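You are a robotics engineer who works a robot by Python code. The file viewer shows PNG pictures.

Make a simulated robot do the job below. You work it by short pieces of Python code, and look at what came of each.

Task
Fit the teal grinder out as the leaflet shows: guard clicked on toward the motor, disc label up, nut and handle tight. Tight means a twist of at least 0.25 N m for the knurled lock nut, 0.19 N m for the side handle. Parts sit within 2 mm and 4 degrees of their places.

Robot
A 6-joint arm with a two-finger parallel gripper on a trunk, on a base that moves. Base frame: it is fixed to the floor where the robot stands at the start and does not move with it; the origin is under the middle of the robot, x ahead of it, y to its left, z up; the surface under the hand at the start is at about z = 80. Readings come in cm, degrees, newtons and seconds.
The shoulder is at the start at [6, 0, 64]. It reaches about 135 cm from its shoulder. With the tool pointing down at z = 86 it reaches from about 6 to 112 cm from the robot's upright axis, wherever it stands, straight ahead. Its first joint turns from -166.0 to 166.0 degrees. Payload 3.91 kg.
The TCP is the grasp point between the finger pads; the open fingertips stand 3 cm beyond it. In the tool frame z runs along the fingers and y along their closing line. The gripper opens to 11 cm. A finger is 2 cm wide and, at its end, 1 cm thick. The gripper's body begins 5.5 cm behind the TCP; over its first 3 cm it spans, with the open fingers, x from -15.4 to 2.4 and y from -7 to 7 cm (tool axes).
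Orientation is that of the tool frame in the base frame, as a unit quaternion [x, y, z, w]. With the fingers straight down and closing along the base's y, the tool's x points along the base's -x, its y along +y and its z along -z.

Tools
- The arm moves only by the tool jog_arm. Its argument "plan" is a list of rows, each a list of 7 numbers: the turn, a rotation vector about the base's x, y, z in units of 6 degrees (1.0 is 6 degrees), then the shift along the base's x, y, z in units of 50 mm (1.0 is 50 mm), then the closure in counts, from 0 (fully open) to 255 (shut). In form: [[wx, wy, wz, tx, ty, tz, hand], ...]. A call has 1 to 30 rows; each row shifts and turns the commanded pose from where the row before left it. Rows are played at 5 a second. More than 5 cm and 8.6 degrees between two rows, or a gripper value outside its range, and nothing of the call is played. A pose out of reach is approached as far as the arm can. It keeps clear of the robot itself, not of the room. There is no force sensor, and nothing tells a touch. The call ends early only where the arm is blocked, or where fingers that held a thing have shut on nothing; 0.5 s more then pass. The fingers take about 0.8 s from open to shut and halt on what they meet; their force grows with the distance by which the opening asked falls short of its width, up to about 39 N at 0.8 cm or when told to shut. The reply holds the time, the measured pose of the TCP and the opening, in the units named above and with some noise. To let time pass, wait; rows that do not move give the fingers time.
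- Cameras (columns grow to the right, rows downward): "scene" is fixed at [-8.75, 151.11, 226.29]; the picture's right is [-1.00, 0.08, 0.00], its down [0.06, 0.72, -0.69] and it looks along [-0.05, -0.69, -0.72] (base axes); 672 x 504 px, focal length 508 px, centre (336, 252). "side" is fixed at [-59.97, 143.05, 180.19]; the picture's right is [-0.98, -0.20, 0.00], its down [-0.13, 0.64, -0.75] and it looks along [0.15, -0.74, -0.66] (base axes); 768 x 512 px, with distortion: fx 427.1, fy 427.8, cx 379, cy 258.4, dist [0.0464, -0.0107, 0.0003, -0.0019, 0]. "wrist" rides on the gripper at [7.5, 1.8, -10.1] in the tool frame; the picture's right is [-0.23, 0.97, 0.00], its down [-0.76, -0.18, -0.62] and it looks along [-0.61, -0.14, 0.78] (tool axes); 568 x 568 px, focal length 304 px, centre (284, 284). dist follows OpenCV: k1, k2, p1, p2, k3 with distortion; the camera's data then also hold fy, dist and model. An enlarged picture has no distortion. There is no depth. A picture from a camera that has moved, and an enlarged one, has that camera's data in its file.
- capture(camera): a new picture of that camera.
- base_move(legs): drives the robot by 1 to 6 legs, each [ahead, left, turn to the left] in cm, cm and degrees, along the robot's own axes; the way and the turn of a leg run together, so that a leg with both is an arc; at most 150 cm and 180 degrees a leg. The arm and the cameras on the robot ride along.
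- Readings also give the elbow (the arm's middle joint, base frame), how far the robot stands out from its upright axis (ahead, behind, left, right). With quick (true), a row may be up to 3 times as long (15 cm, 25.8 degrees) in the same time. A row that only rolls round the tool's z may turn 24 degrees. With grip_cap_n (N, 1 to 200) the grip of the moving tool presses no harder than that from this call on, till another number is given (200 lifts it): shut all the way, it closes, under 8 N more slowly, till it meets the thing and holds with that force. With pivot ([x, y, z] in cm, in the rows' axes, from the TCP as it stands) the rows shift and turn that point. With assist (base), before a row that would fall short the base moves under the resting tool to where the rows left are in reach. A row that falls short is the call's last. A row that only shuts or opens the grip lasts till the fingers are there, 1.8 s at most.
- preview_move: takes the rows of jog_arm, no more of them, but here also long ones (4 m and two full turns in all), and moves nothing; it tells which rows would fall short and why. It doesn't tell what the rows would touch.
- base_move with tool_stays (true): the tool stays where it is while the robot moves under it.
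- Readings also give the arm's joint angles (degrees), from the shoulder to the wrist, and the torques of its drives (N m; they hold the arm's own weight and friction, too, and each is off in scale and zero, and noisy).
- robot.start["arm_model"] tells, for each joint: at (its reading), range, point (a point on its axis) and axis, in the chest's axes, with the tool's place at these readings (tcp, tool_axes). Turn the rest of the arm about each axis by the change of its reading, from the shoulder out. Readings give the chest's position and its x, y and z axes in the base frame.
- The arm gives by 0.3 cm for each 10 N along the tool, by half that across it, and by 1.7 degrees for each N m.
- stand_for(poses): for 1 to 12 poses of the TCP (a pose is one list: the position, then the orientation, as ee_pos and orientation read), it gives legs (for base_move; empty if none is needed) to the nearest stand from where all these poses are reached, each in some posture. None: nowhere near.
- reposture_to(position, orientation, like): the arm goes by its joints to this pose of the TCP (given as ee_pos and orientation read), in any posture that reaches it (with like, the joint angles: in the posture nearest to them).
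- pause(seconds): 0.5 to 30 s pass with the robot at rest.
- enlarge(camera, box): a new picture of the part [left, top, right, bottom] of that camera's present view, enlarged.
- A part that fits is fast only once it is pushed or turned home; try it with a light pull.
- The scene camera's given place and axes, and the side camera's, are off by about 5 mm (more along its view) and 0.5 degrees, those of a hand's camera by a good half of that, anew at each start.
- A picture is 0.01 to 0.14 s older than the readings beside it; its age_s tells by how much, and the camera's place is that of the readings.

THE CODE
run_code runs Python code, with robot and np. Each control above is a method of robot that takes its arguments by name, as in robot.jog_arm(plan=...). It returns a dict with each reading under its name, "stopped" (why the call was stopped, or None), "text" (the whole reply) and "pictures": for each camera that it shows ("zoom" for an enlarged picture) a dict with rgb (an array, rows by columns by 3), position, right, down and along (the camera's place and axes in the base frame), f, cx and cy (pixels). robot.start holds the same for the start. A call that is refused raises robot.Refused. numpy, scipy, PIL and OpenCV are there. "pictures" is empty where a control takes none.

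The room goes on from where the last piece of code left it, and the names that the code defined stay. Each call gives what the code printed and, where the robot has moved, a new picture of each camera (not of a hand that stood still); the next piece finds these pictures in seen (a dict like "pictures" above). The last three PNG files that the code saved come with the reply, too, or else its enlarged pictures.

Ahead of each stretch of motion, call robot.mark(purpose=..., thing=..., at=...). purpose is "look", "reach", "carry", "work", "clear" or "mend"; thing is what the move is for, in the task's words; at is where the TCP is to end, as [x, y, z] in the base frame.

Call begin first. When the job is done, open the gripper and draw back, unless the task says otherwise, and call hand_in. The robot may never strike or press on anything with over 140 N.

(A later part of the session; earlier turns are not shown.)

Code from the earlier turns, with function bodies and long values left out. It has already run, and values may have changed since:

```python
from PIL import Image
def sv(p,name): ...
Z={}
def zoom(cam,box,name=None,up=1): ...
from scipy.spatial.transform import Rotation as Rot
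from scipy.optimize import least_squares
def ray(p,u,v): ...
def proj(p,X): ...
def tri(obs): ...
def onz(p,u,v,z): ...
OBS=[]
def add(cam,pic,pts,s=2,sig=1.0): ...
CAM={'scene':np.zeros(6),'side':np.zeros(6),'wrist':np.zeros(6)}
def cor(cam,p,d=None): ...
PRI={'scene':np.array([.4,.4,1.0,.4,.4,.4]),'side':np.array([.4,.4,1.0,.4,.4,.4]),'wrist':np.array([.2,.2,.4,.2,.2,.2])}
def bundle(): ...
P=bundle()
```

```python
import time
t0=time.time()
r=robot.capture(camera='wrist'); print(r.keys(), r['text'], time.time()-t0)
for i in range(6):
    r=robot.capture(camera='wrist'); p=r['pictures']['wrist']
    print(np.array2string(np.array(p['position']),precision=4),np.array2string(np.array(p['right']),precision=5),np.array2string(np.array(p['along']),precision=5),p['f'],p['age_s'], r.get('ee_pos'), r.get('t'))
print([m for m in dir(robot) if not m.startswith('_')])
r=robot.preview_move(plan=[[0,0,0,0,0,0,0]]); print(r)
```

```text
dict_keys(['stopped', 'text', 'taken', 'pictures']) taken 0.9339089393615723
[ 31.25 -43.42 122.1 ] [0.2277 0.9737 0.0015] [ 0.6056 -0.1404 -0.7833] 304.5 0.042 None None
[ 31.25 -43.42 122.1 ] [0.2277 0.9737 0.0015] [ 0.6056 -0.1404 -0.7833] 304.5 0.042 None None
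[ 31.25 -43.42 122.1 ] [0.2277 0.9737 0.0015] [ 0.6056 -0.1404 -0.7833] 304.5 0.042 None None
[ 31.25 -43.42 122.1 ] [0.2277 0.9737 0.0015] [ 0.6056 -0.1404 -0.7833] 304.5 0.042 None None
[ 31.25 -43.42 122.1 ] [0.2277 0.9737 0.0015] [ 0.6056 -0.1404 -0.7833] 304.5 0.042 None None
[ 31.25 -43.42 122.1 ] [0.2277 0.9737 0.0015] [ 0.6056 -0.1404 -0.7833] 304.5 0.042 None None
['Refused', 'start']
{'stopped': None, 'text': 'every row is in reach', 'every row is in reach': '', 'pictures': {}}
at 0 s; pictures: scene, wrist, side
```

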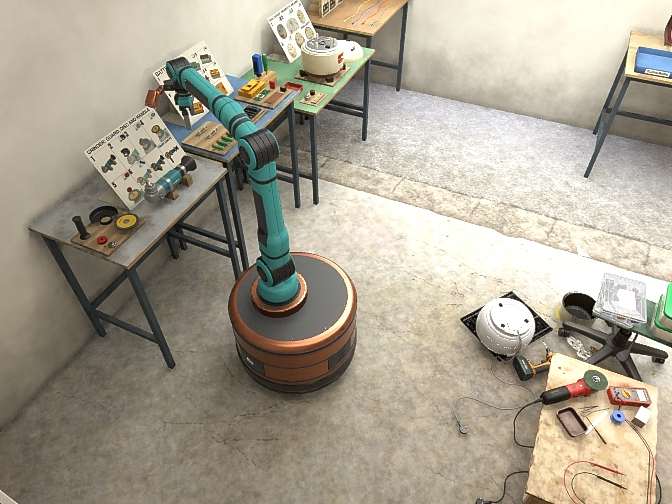

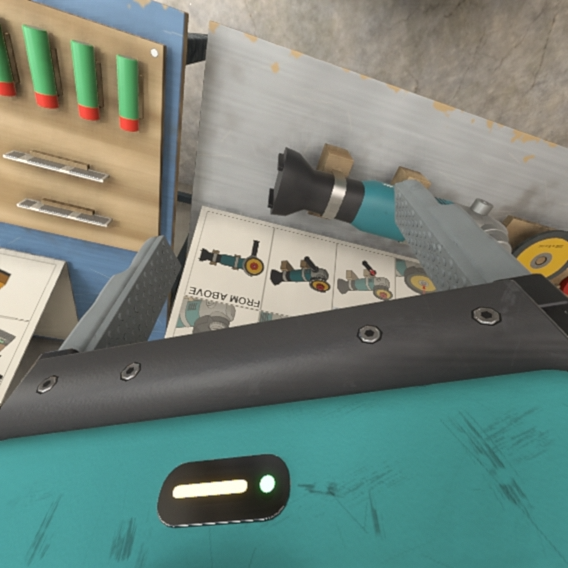

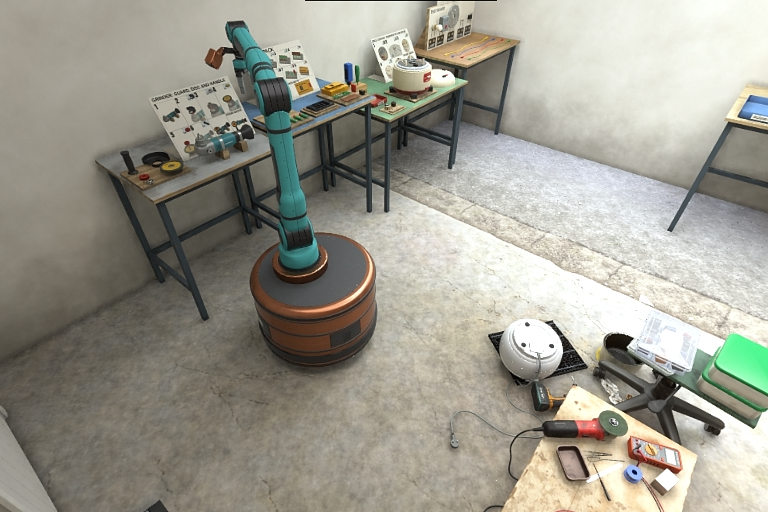

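```python
RD=[]
for i in range(4):
    r=robot.pause(seconds=0.5); RD.append(r)
    p=robot.capture(camera='wrist')['pictures']['wrist']
    print(r['t'],r['ee_pos'],list(r['orientation']),r['finger_gap'],r['joint angles'],r['joint torques'],r['chest position'], p['position'],list(p['along']))
```

```text
0.5 [38.7, -45.24, 111.76] [0.0, 1.0, 0.0, -0.001] 10.98 [54.2, -3.2, 0.0, 88.6, 0.0, 94.7, -54.2] [-1.87, -17.04, 2.43, -21.1, 0.39, -0.33, -0.16] [6.12, -0.12, 63.95] [ 31.28 -43.43 122.08] [np.float64(0.6047), np.float64(-0.1398), np.float64(-0.7841)]
1.0 [38.7, -45.23, 111.76] [0.0, 1.0, 0.0, -0.001] 10.98 [54.2, -3.2, 0.0, 88.6, 0.0, 94.7, -54.2] [-1.72, -16.6, 2.17, -21.38, 0.35, -0.2, -0.1] [6.12, -0.12, 63.95] [ 31.29 -43.43 122.08] [np.float64(0.6048), np.float64(-0.1396), np.float64(-0.7841)]
1.5 [38.7, -45.23, 111.76] [0.0, 1.0, 0.0, -0.001] 10.98 [54.2, -3.2, 0.0, 88.6, 0.0, 94.7, -54.2] [-1.53, -16.93, 2.32, -21.09, 0.32, -0.14, -0.14] [6.12, -0.12, 63.95] [ 31.28 -43.43 122.08] [np.float64(0.6048), np.float64(-0.1397), np.float64(-0.7841)]
2.0 [38.7, -45.23, 111.76] [0.0, 1.0, 0.0, -0.001] 10.98 [54.2, -3.2, 0.0, 88.6, 0.0, 94.7, -54.2] [-1.05, -16.37, 2.27, -21.12, 0.37, -0.41, -0.13] [6.12, -0.12, 63.95] [ 31.28 -43.43 122.08] [np.float64(0.6048), np.float64(-0.1397), np.float64(-0.7841)]
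at 2 s; pictures: scene, wrist, side
```

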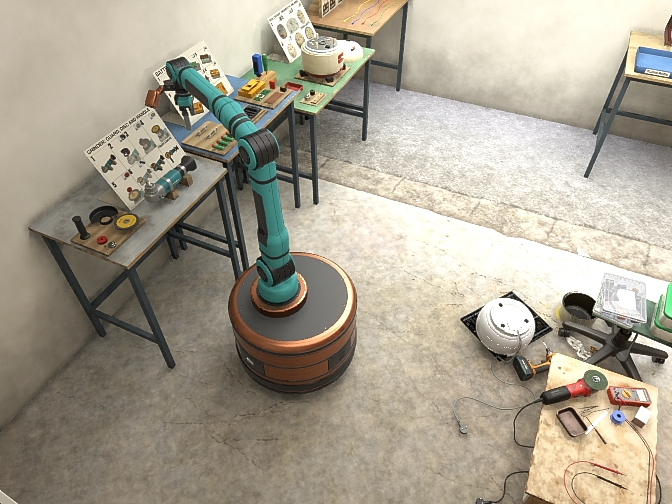

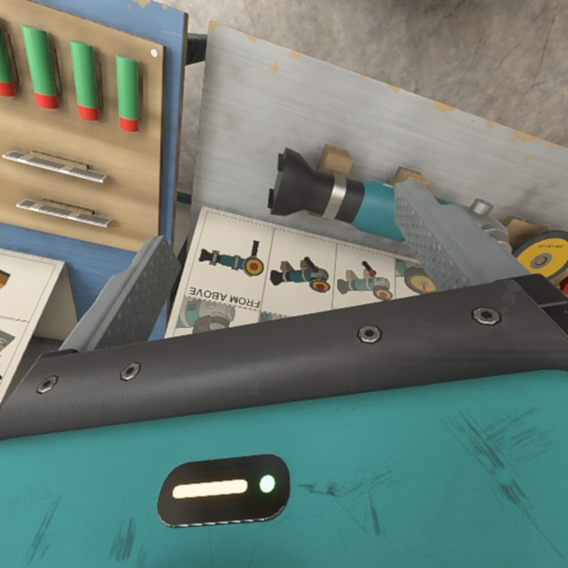

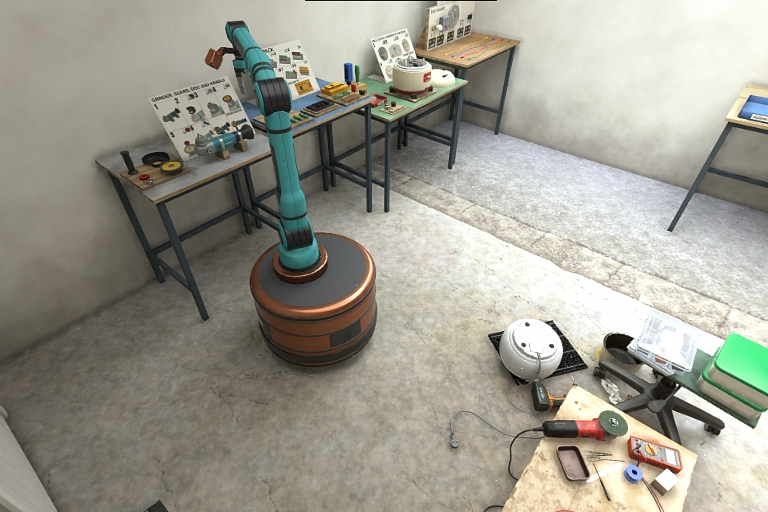

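```python
from scipy.interpolate import CubicSpline, PchipInterpolator
from scipy.spatial.transform import Slerp
TH=np.radians(-29.1); EF=np.array([np.cos(TH),np.sin(TH),0]); EL=np.array([-np.sin(TH),np.cos(TH),0]); EZ=np.array([0,0,1.])
O=np.array([56.28,-23.64,0])
def T(f,l,z): return O+f*EF+l*EL+z*EZ
def Ti(X): X=np.asarray(X)-O; return np.array([X@EF,X@EL,X@EZ])
R0=Rot.from_quat([0,1,0,0])
def Ry(psi): return Rot.from_euler('z',psi,degrees=True)*R0
def cnt(g): return float(np.clip(255*(1-g/11.),0,255))
S=dict(p=np.array(r['ee_pos'],float),R=Rot.from_quat(r['orientation']),h=0.,r=r)
LOG=[]
def rep(r):
    S['r']=r; LOG.append((S['p'].copy(),S['R'],S['h'],r))
    Rm=Rot.from_quat(r['orientation'])
    print('t',r['t'],'stop',r['stopped'],'pos',r['ee_pos'],'err',np.array(r['ee_pos'])-S['p'],'roterr',np.degrees((Rm*S['R'].inv()).as_rotvec()),'gap',r['finger_gap'])
    print('   q',r['joint angles'],'tau',r['joint torques'])
def rows_of(poses):
    p,R=S['p'],S['R'];rows=[]
    for p2,R2,h in poses:
        rows.append([float(x) for x in list(np.degrees((R2*R.inv()).as_rotvec())/6)+list((p2-p)/5)+[h]]);p,R=p2,R2
    return rows
def play(poses,quiet=False,**kw):
    for i in range(0,len(poses),30):
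        ch=poses[i:i+30]
        r=robot.jog_arm(plan=rows_of(ch),**kw)
        S['p'],S['R'],S['h']=np.array(ch[-1][0],float),ch[-1][1],ch[-1][2]
        if quiet and not r['stopped']: S['r']=r; LOG.append((S['p'].copy(),S['R'],S['h'],r))
        else: rep(r)
        if r['stopped']: print(r['text']); break
    return r
def path(way,v=3.5,w=7.,nmin=2,ease=True):
    # way: list of (p,R,h); smooth path from the commanded pose; v cm/row, w deg/row at most
    ps=np.array([S['p']]+[x[0] for x in way],float);Rs=[S['R']]+[x[1] for x in way];hs=[S['h']]+[x[2] for x in way]
    d=[max(np.linalg.norm(ps[i+1]-ps[i])/v,np.degrees((Rs[i+1]*Rs[i].inv()).magnitude())/w,1e-3) for i in range(len(way))]
    s=np.concatenate([[0],np.cumsum(d)]);fp=PchipInterpolator(s,ps);fr=Slerp(s,Rot.concatenate(Rs))
    n=max(nmin,int(np.ceil(s[-1]))+(2 if ease and s[-1]>2 else 0))
    while True:
        k=np.arange(n)+.5;wt=np.minimum(1,np.minimum(k,n-k)/2.) if ease else np.ones(n)
        u=np.clip(np.cumsum(wt)/wt.sum()*s[-1],0,s[-1])
        poses=[(fp(x),fr(x),float(np.interp(x,s,hs))) for x in u]
        rw=np.array(rows_of(poses))
        if np.linalg.norm(rw[:,3:6],axis=1).max()<.98 and np.linalg.norm(rw[:,:3],axis=1).max()<max(8.5,w+.5)/6: return poses
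        n+=1
def go(way,v=3.5,w=7.,nmin=2,ease=True,**kw): return play(path(way,v,w,nmin,ease),**kw)
def mark(purpose,thing,at): robot.mark(purpose=purpose,thing=thing,at=[round(float(x),1) for x in at])
def camtool(p=None):
    p=p or robot.capture(camera='wrist')['pictures']['wrist'];r=S['r'];Rm=Rot.from_quat(r['orientation'])
    return Rm.inv().apply(np.array(p['position'])-r['ee_pos']),Rm.inv().apply(np.array([p['right'],p['down'],p['along']]))
print(camtool()[0],np.array2string(camtool()[1],precision=4))
mark('reach','guard',[78.35,-19.7,85.8])
r=go([(T(6.5,-2,106),Ry(14),cnt(6))])
print(camtool()[0],np.array2string(camtool()[1],precision=4))
```

```text
[  7.44   1.8  -10.31] [[-0.2278  0.9737 -0.0027]
 [-0.7619 -0.18   -0.6222]
 [-0.6064 -0.1397  0.7829]]
t 5.4 stop None pos [60.77, -28.26, 106.26] err [-0.22  0.29  0.26] roterr [ 0.   -0.   -0.22] gap 6.08
   q [27.3, 1.8, 0.0, 89.0, 0.0, 89.2, -41.1] tau [-2.05, -21.32, 2.1, -20.86, 0.33, -0.22, -0.06]
[  7.55   1.91 -10.13] [[-0.2274  0.9738 -0.0009]
 [-0.7633 -0.1788 -0.6209]
 [-0.6048 -0.1405  0.7839]]
at 5 s; pictures: scene, wrist, side
```

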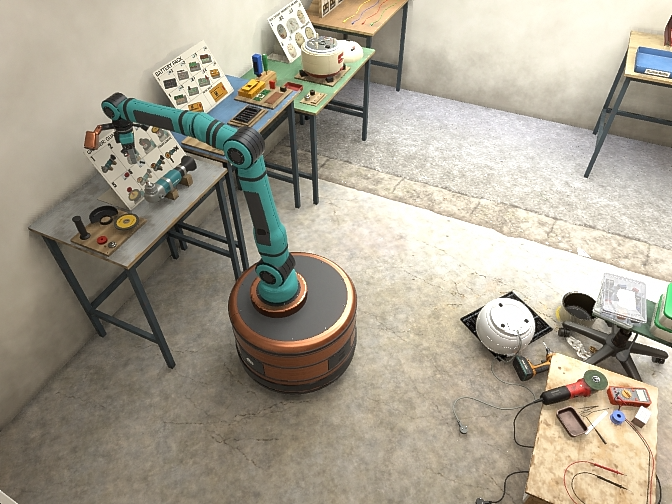

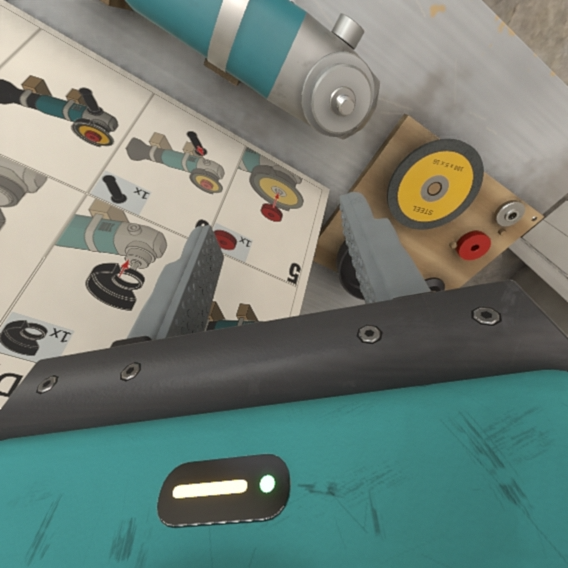

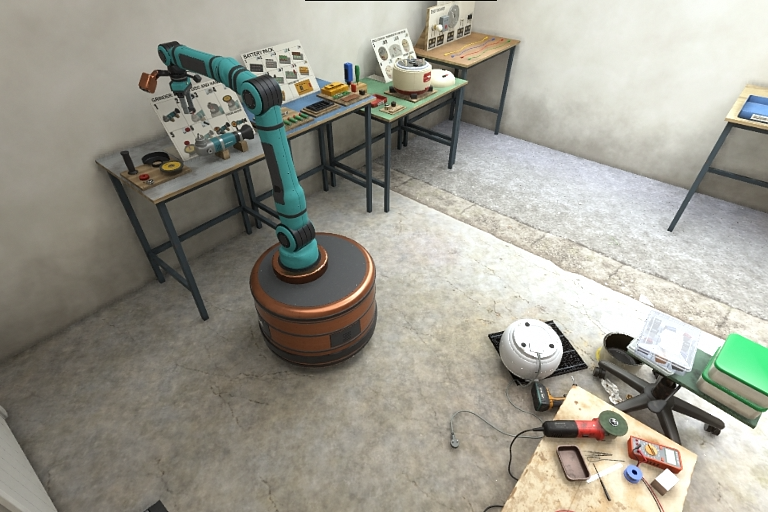

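```python
print(r['text'])
AM=robot.start['arm_model']
def fk(q,r=None):
    p=np.array(AM['tcp'],float);R=Rot.from_matrix(np.array(AM['tool_axes']).T)
    for i in range(6,-1,-1):
        a=np.array(AM['axis'][i],float)
        if not a.any(): continue
        Q=Rot.from_rotvec(a/np.linalg.norm(a)*np.radians(q[i]-AM['at'][i]));c=np.array(AM['point'][i])
        p=c+Q.apply(p-c);R=Q*R
    r=r or S['r'];C=Rot.from_matrix(np.array(r['chest axes']).T)
    return np.array(r['chest position'])+C.apply(p),C*R
print(fk(RD[-1]['joint angles'],RD[-1])[0],fk(r['joint angles'])[0],S['p'])
Z['w1_head']=zoom('wrist',[270,5,410,145],'a.png',2)
Z['w1_parts']=zoom('wrist',[375,100,555,280],'b.png',2)
Z['d1_grip']=zoom('side',[130,55,235,125],'c.png',2)
Z['s1_grip']=zoom('scene',[75,105,168,175])
Z['w1']=zoom('wrist',[0,0,568,568]); R1=r
```

```text
t: 5.4
ee_pos: [60.77, -28.26, 106.26]
orientation: [-0.12, 0.993, 0.0, 0.0]
finger_gap: 6.08
joint angles: [27.3, 1.8, 0.0, 89.0, 0.0, 89.2, -41.1]
joint torques: [-2.05, -21.32, 2.1, -20.86, 0.33, -0.22, -0.06]
elbow: [11.76, -3.15, 123.0]
joints allow a turn about the tool's z of: [210.0, -130.0]
robot x, y, heading: [0.51, 0.19, 0.1]
stands out: [75.6, 30.5, 30.5, 34.2]
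chest position: [6.17, -0.09, 63.94]
chest axes: [[1.0, 0.0, -0.0029], [0.0, 1.0, 0.001], [0.0029, -0.001, 1.0]]
[ 38.42 -44.99 111.96] [ 60.51 -28.08 106.43] [ 60.99 -28.55 106.  ]
at 5 s; pictures: a.png, b.png, c.png
```

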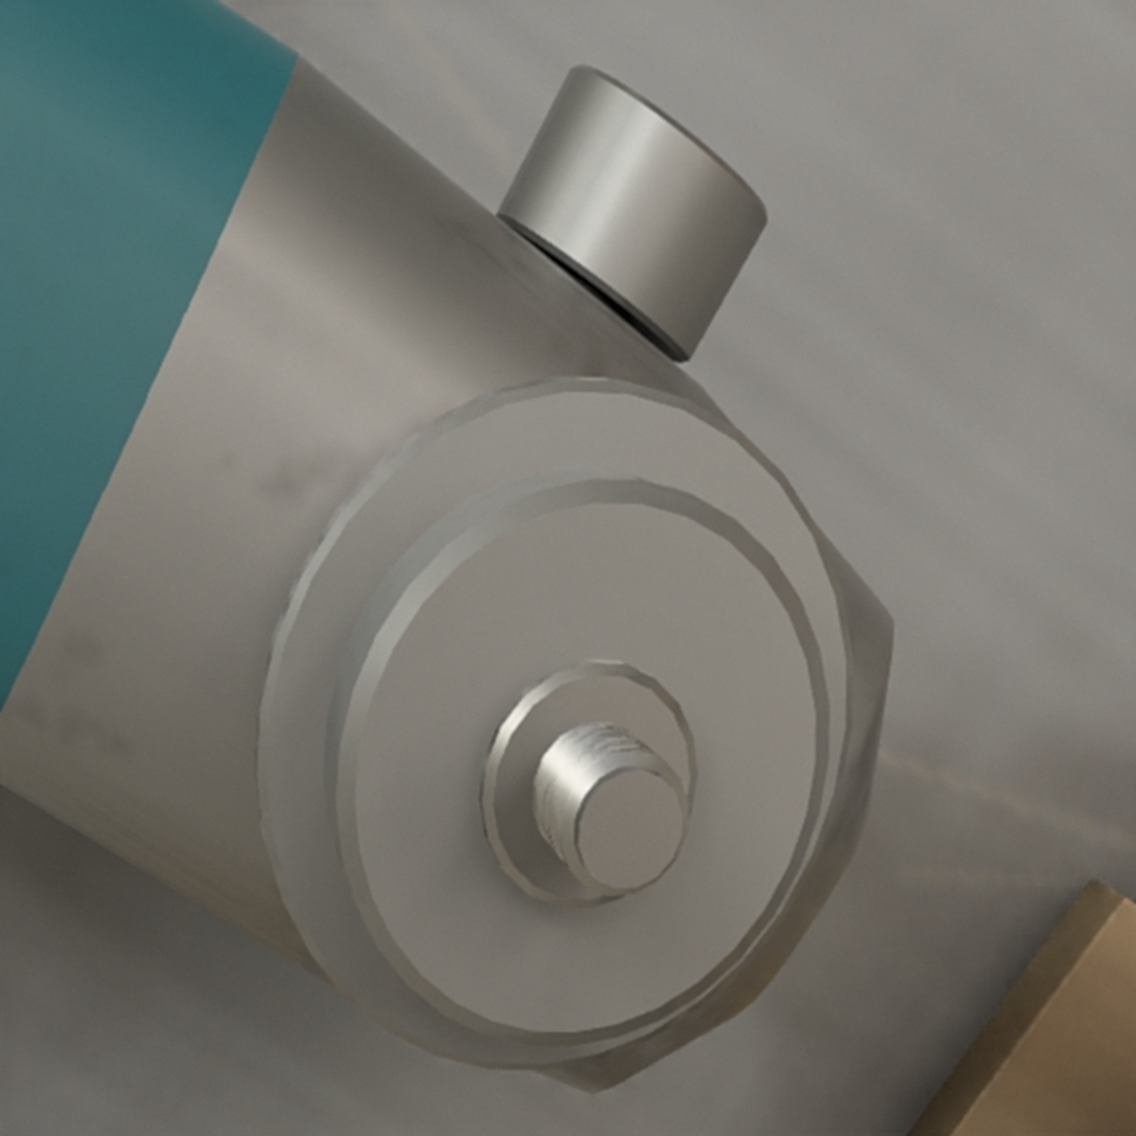

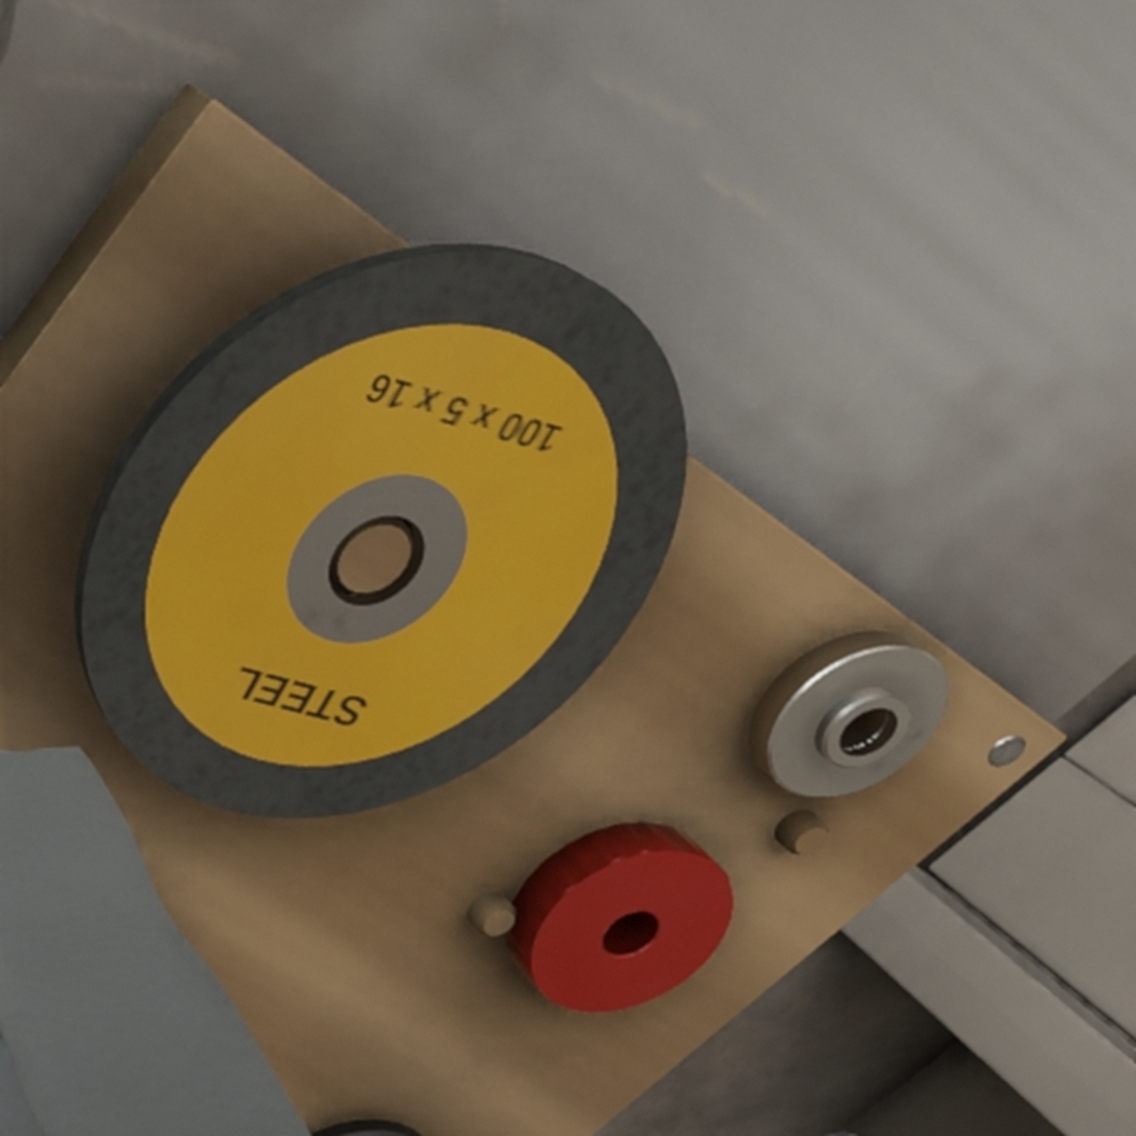

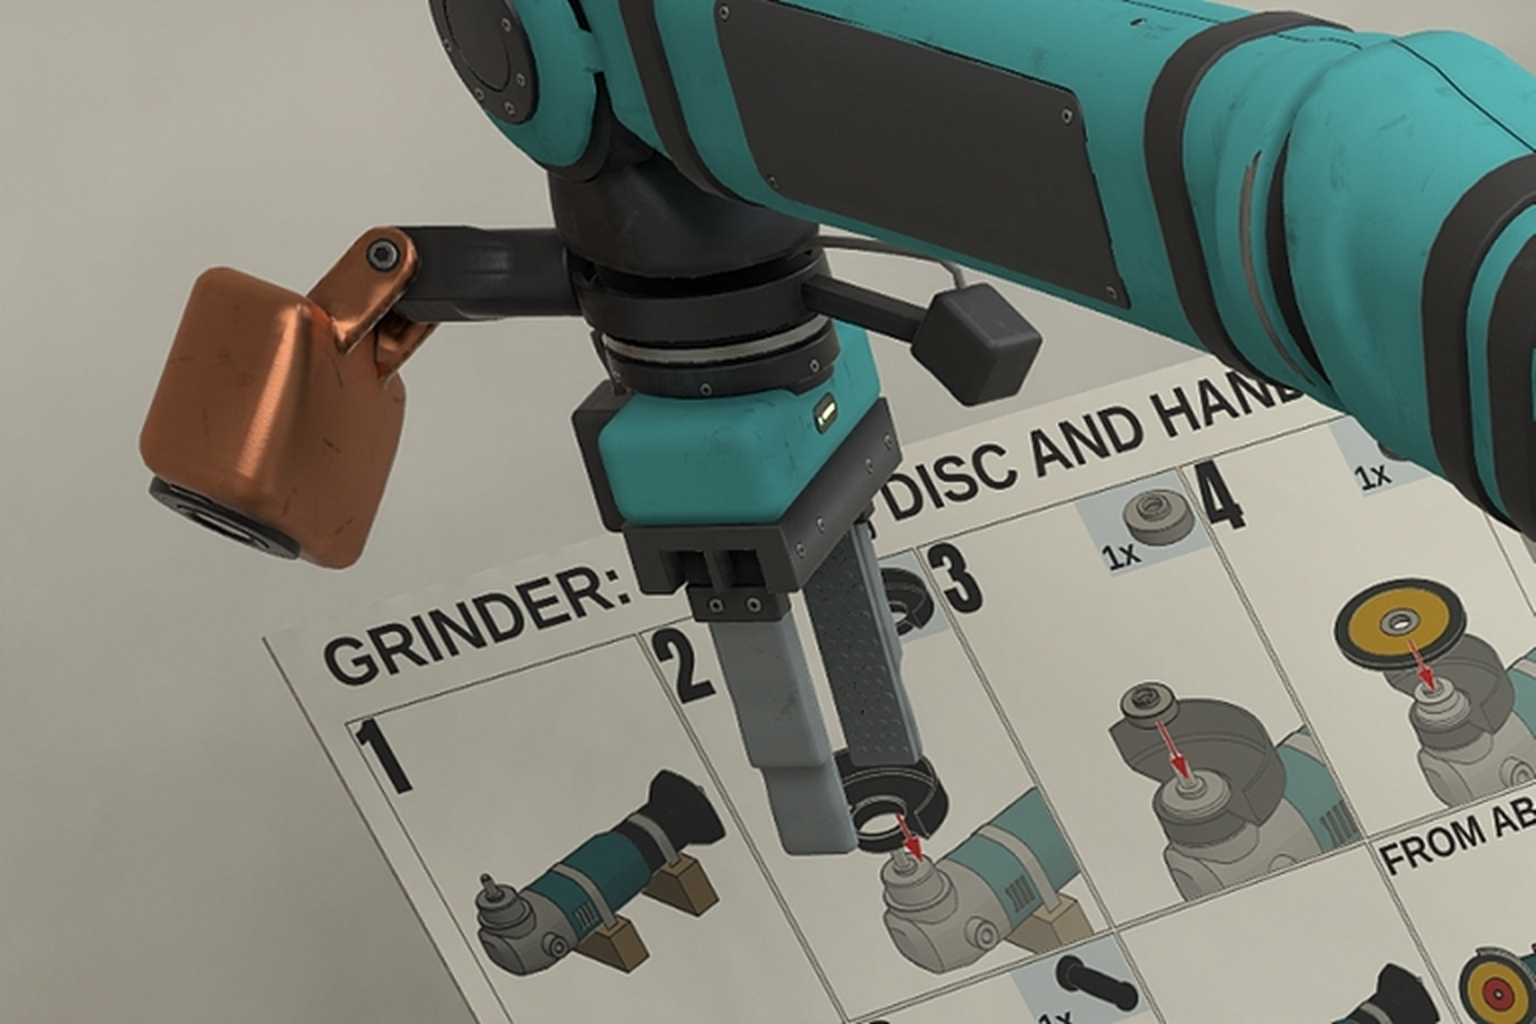

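```python
Z['w1_fL']=zoom('wrist',[140,205,240,305],'a.png',2)
Z['w1_fR']=zoom('wrist',[320,175,420,275],'b.png',2)
Z['w1_leaf']=zoom('wrist',[0,0,340,340],'c.png',2)
add('wrist',Z['w1_head'],dict(sp=(630,828),bRb=(1096,879),bRt=(1124,900)))
add('wrist',Z['w1_parts'],dict(disc=(377,560),nut=(631,932),fl=(867,731),screw=(1007,750),bNt=(1066,738)))
P=bundle()
for n in P: print(n,P[n],Ti(P[n]))
```

```text
rms 0.42989071471758594 {'scene': array([-0.11, -0.  ,  1.17,  0.51,  0.01, -0.39]), 'side': array([ 0.15, -0.19,  0.34,  0.44,  0.31, -0.28]), 'wrist': array([-0.04,  0.1 ,  0.29, -0.05, -0.32,  0.02])}
bLb [87.42 -4.91 79.62] [18.1  31.52 79.62]
bLt [87.51 -4.99 80.79] [18.22 31.48 80.79]
bNb [70.23  4.51 79.47] [-1.5  31.38 79.47]
bNt [70.22  4.56 80.74] [-1.54 31.42 80.74]
bRb [ 59.04 -15.46  79.62] [-1.56  8.49 79.62]
bRt [ 59.06 -15.47  80.84] [-1.54  8.49 80.84]
disc [ 65.69 -11.73  83.55] [ 2.43 14.98 83.55]
f1 [ 49.37 -28.76  79.64] [-3.55 -7.84 79.64]
f2 [ 47.91 -31.41  79.64] [ -3.53 -10.86  79.64]
f3 [ 49.4  -28.78  83.8 ] [-3.51 -7.84 83.8 ]
f4 [ 47.92 -31.42  83.81] [ -3.52 -10.87  83.81]
fl [69.6  -0.39 81.92] [ 0.33 26.79 81.92]
gL [ 80.35 -12.68  84.57] [15.7  21.29 84.57]
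gR [ 70.79 -18.37  84.63] [10.11 11.66 84.63]
gc [ 75.42 -15.37  82.28] [12.7  16.53 82.28]
hole [ 52.08 -23.29  86.6 ] [-3.84 -1.73 86.6 ]
htop [81.85 -6.38 90.87] [13.95 27.51 90.87]
lBL [ 67.18 -22.65  80.01] [ 9.04  6.17 80.01]
lTL [ 80.42 -30.02 106.02] [ 24.19   6.16 106.02]
nut [74.12 -3.18 81.98] [ 5.64 26.55 81.98]
peg [72.36 -0.08 81.26] [ 2.59 28.41 81.26]
r1 [ 44.18 -38.14  79.66] [ -3.52 -18.55  79.66]
r2 [ 42.72 -40.78  79.6 ] [ -3.52 -21.57  79.6 ]
r3 [ 44.21 -38.1   84.38] [ -3.51 -18.5   84.38]
r4 [ 42.7  -40.8   84.35] [ -3.52 -21.6   84.35]
screw [70.53  3.52 80.81] [-0.76 30.66 80.81]
sp [ 56.41 -24.25  94.15] [ 0.41 -0.47 94.15]
st [ 83.87 -31.81  79.71] [28.08  6.28 79.71]
at 5 s; pictures: a.png, b.png, c.png
```

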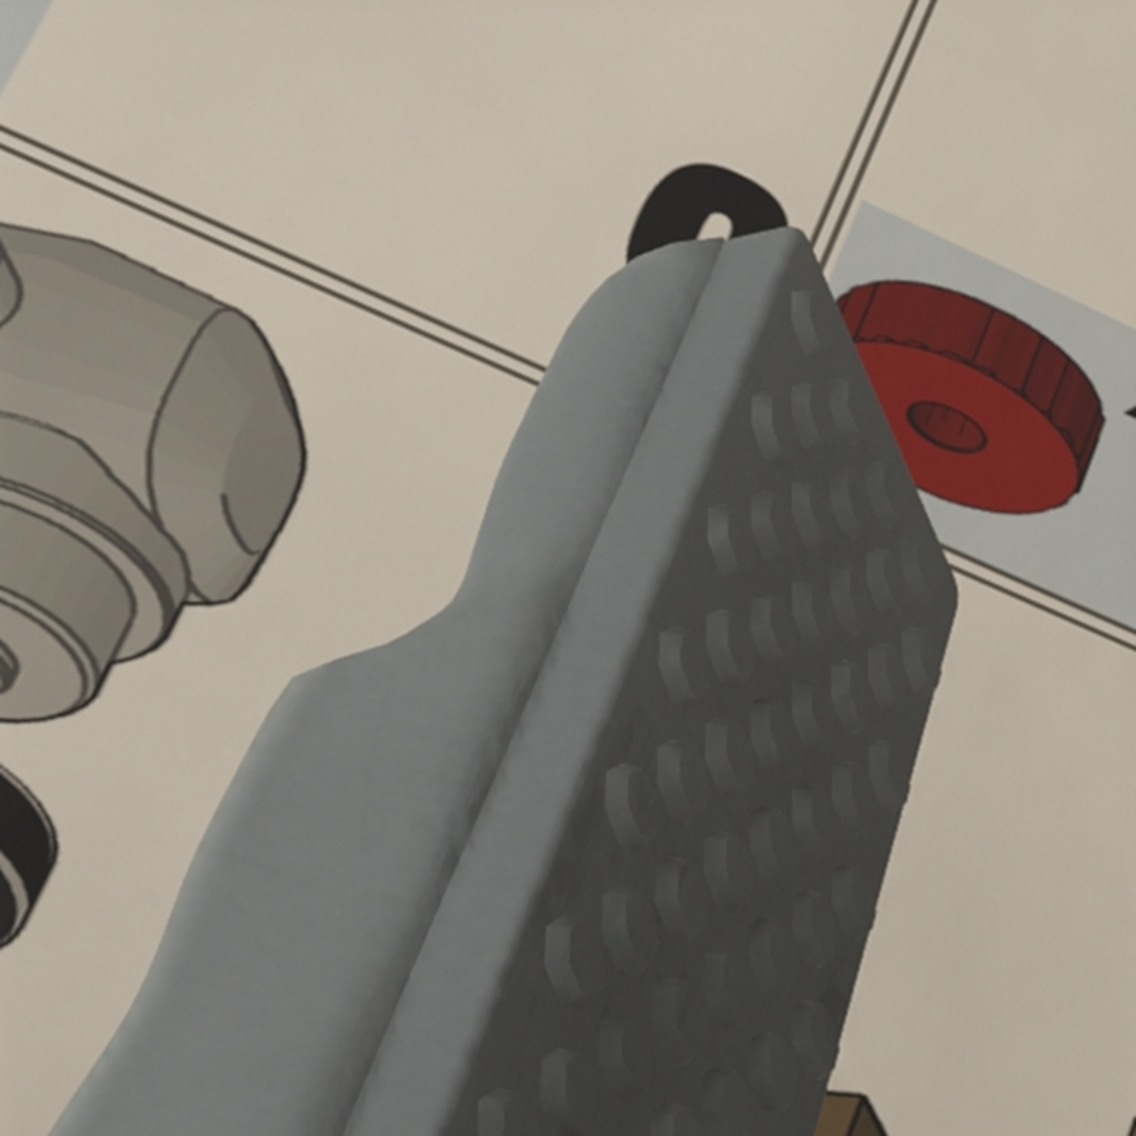

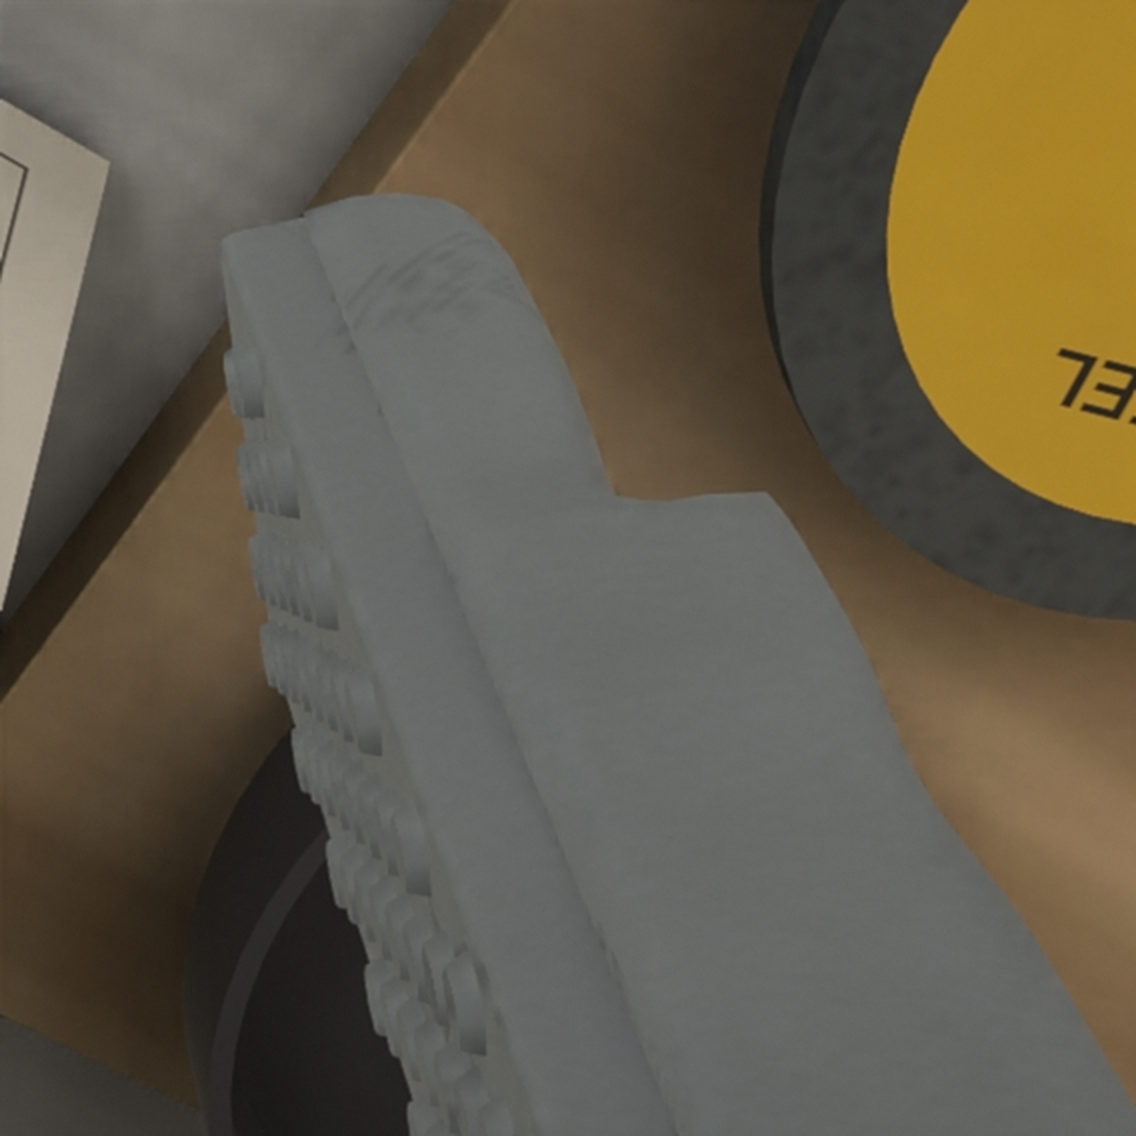

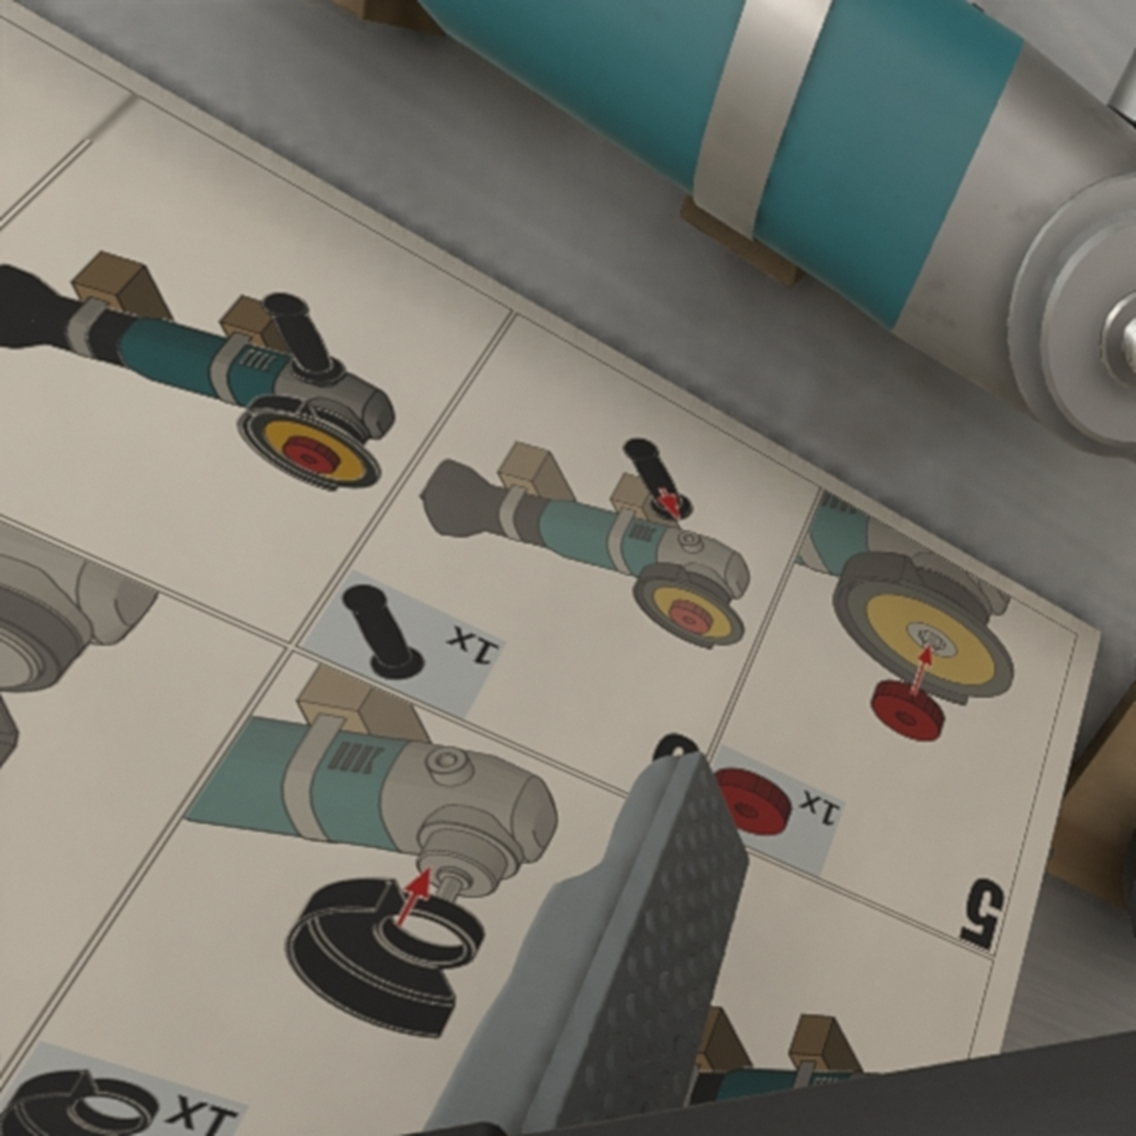

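```python
gc=np.array([75.5,-15.45,0]); PSI_G=41.
def u(a): return np.array([np.cos(np.radians(a)),np.sin(np.radians(a)),0])
gp=gc+5.57*u(PSI_G-90)
print(gp,Ti(gp))
off=np.array(S['r']['ee_pos'])-S['p']
r=go([(T(12,9.5,101)-off,Ry(30),cnt(4)),(gp+92*EZ-off,Ry(PSI_G),cnt(2.4))])
print(camtool()[0],np.array2string(camtool()[1],precision=4)); print(fk(r['joint angles'])[0]); R2=r
```

```text
[ 79.15 -19.65   0.  ] [18.05 14.61  0.  ]
t 7.7 stop None pos [79.19, -19.78, 91.84] err [-0.18  0.16  0.1 ] roterr [ 0.03  0.25 -0.04] gap 2.5
   q [15.1, 16.0, 0.0, 86.1, -0.1, 77.8, -56.0] tau [-1.77, -31.95, 1.86, -20.93, 0.47, -0.33, -0.19]
[  7.49   1.92 -10.12] [[-0.2293  0.9734  0.0023]
 [-0.7613 -0.1779 -0.6234]
 [-0.6064 -0.1448  0.7818]]
[ 78.87 -19.7   91.93]
at 8 s; pictures: scene, wrist, side
```

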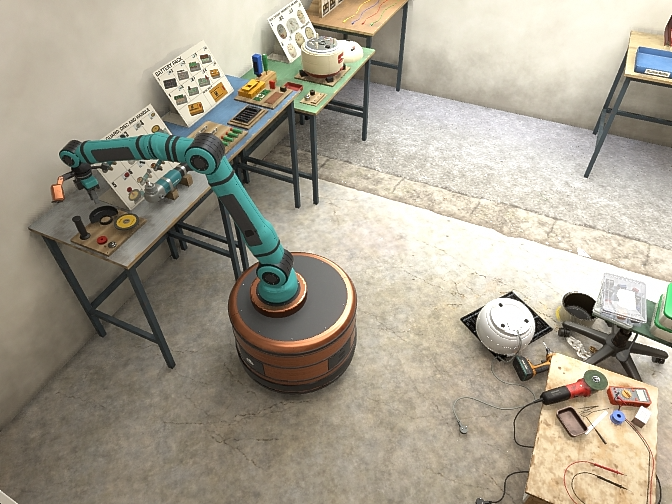

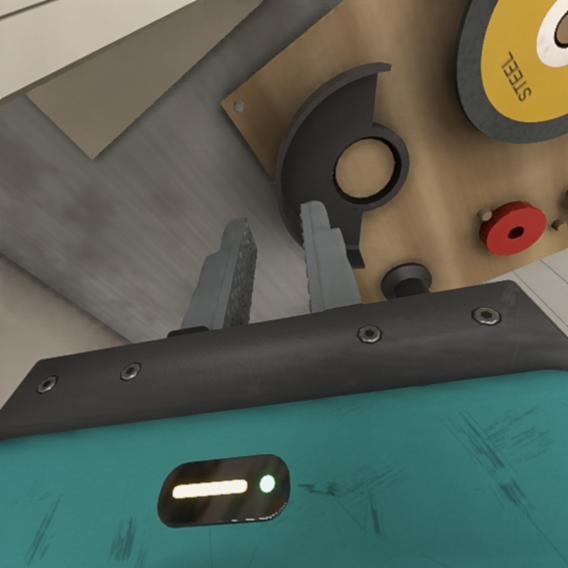

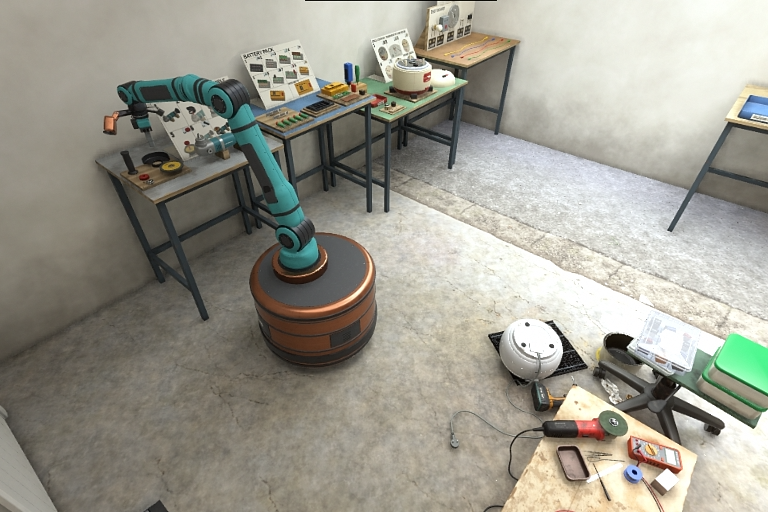

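```python
def show(p,name,up=2,gamma=1.):
    a=(255*(p['rgb']/255.)**gamma).astype(np.uint8)
    im=Image.fromarray(a); im=im.resize((int(im.width*up),int(im.height*up)),Image.LANCZOS); im.save(name)
Z['w2_guard']=zoom('wrist',[205,50,435,280]); show(Z['w2_guard'],'a.png',2,.65)
Z['w2_r']=zoom('wrist',[368,110,568,310]); show(Z['w2_r'],'b.png',2,.7)
Z['d2_grip']=zoom('side',[90,100,198,172],'c.png',2)
Z['s2_grip']=zoom('scene',[45,160,145,235])
Z['w2']=zoom('wrist',[0,0,568,568])
Z['w2_f']=zoom('wrist',[215,180,335,300])
```

```text
at 8 s; pictures: a.png, b.png, c.png
```

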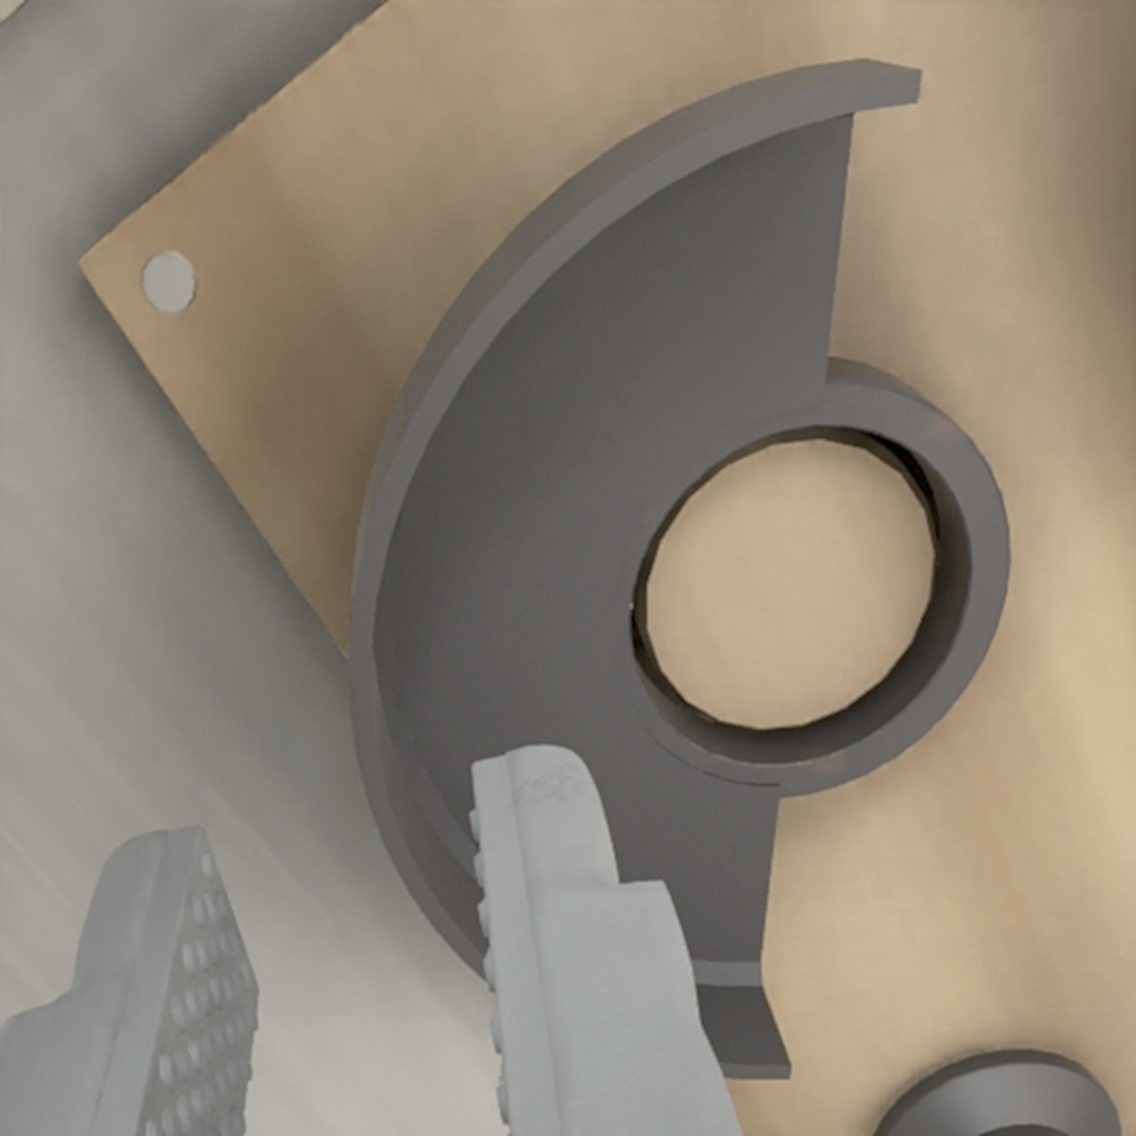

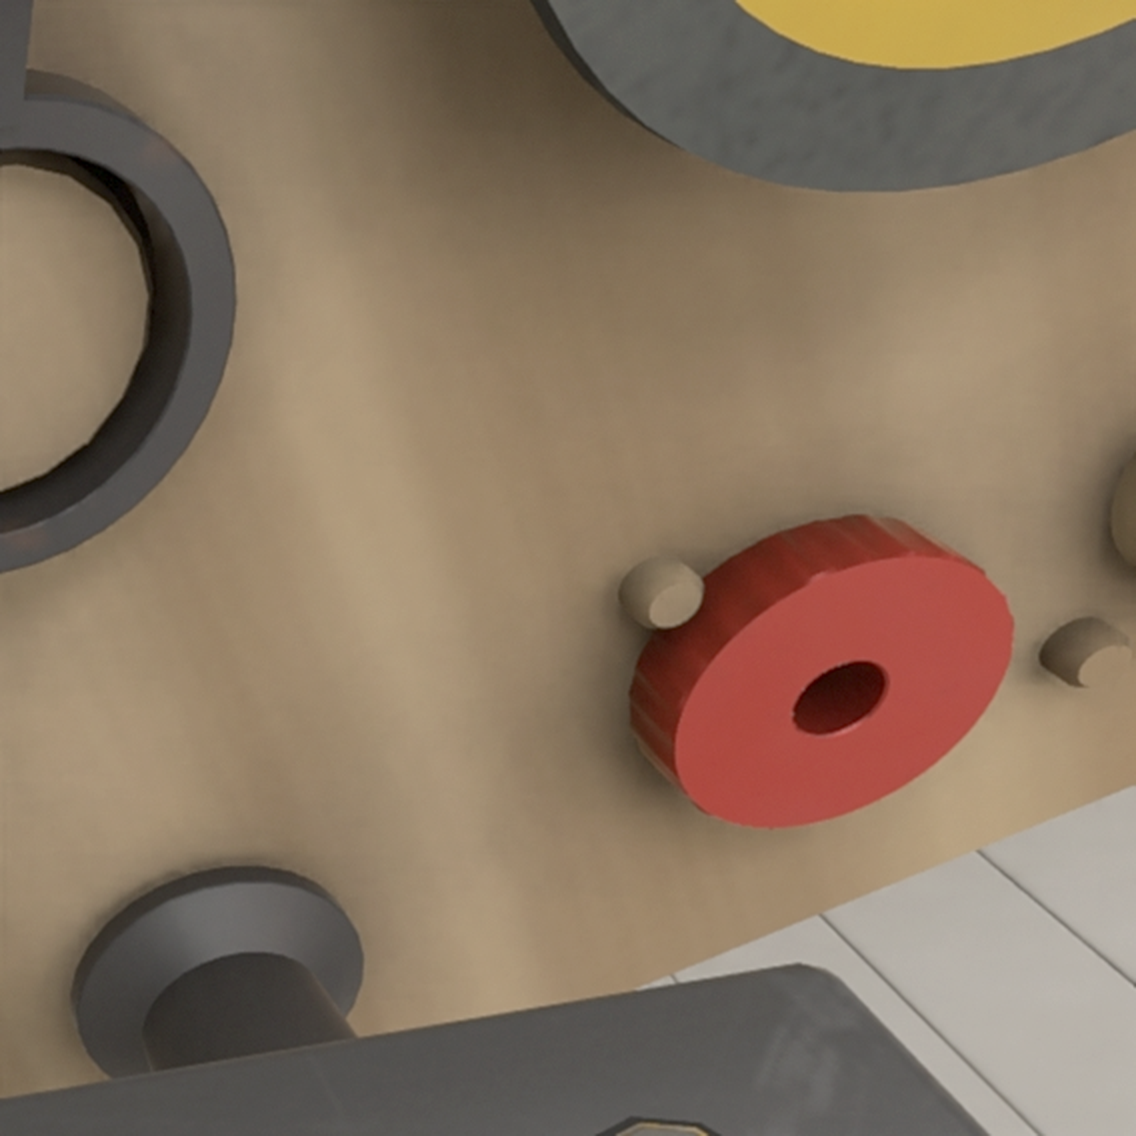

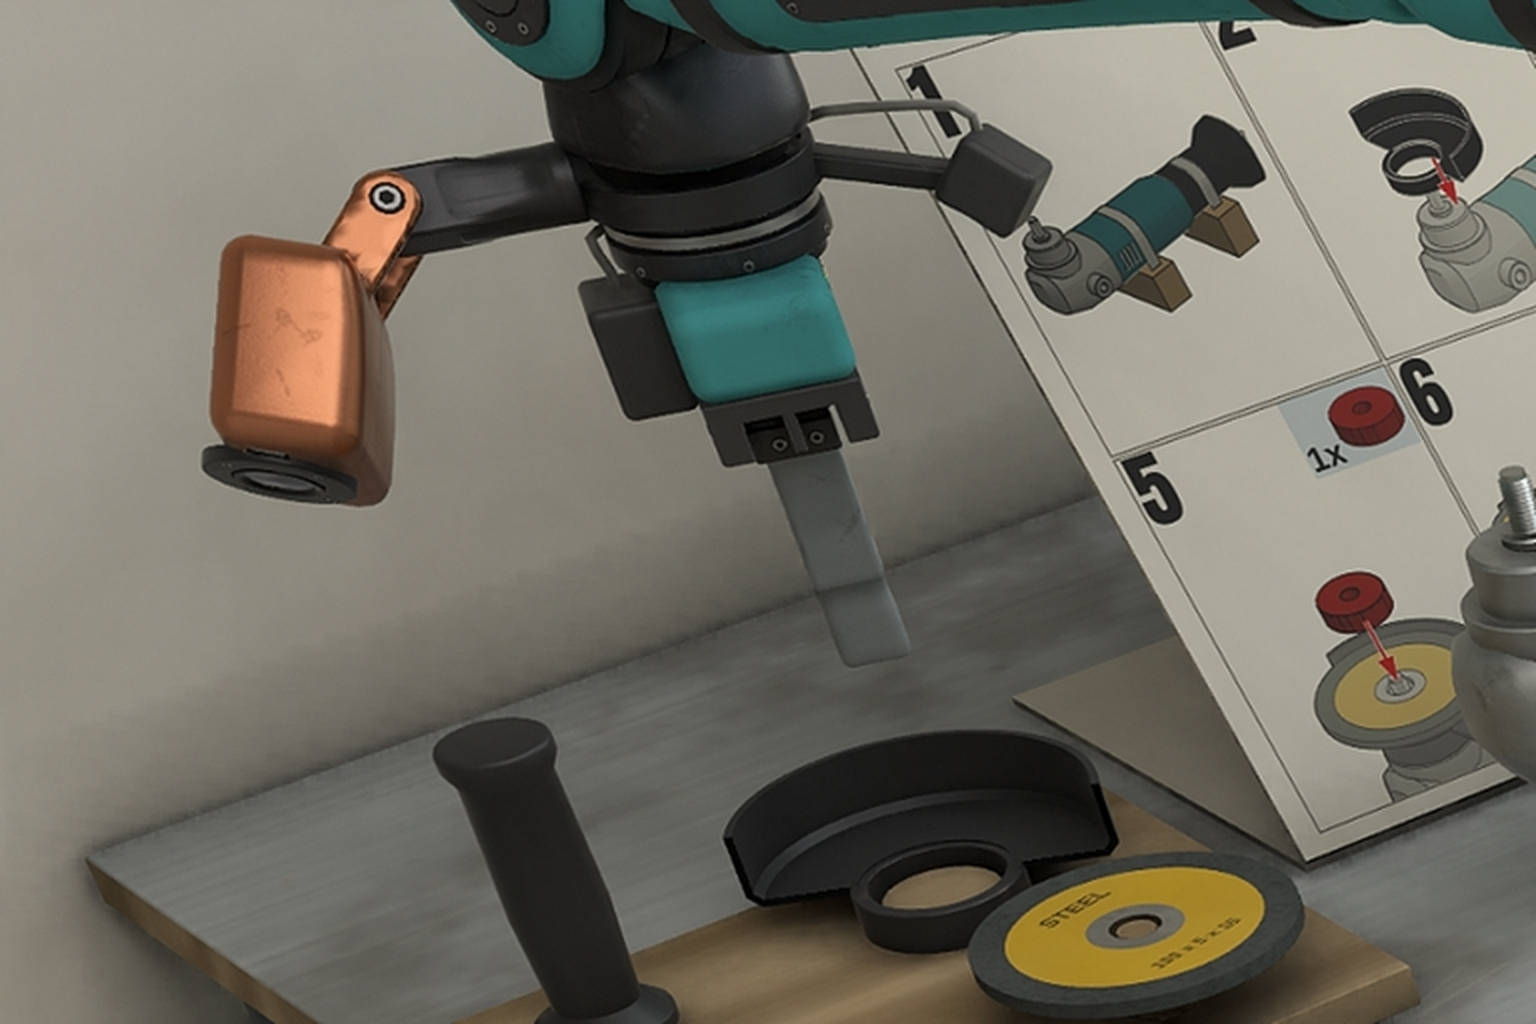

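```python
show(Z['s2_grip'],'a.png',2,.7); show(Z['w2_f'],'b.png',2,.7); show(Z['w2'],'c.png',2,.8)
```

```text
at 8 s; pictures: a.png, b.png, c.png
```

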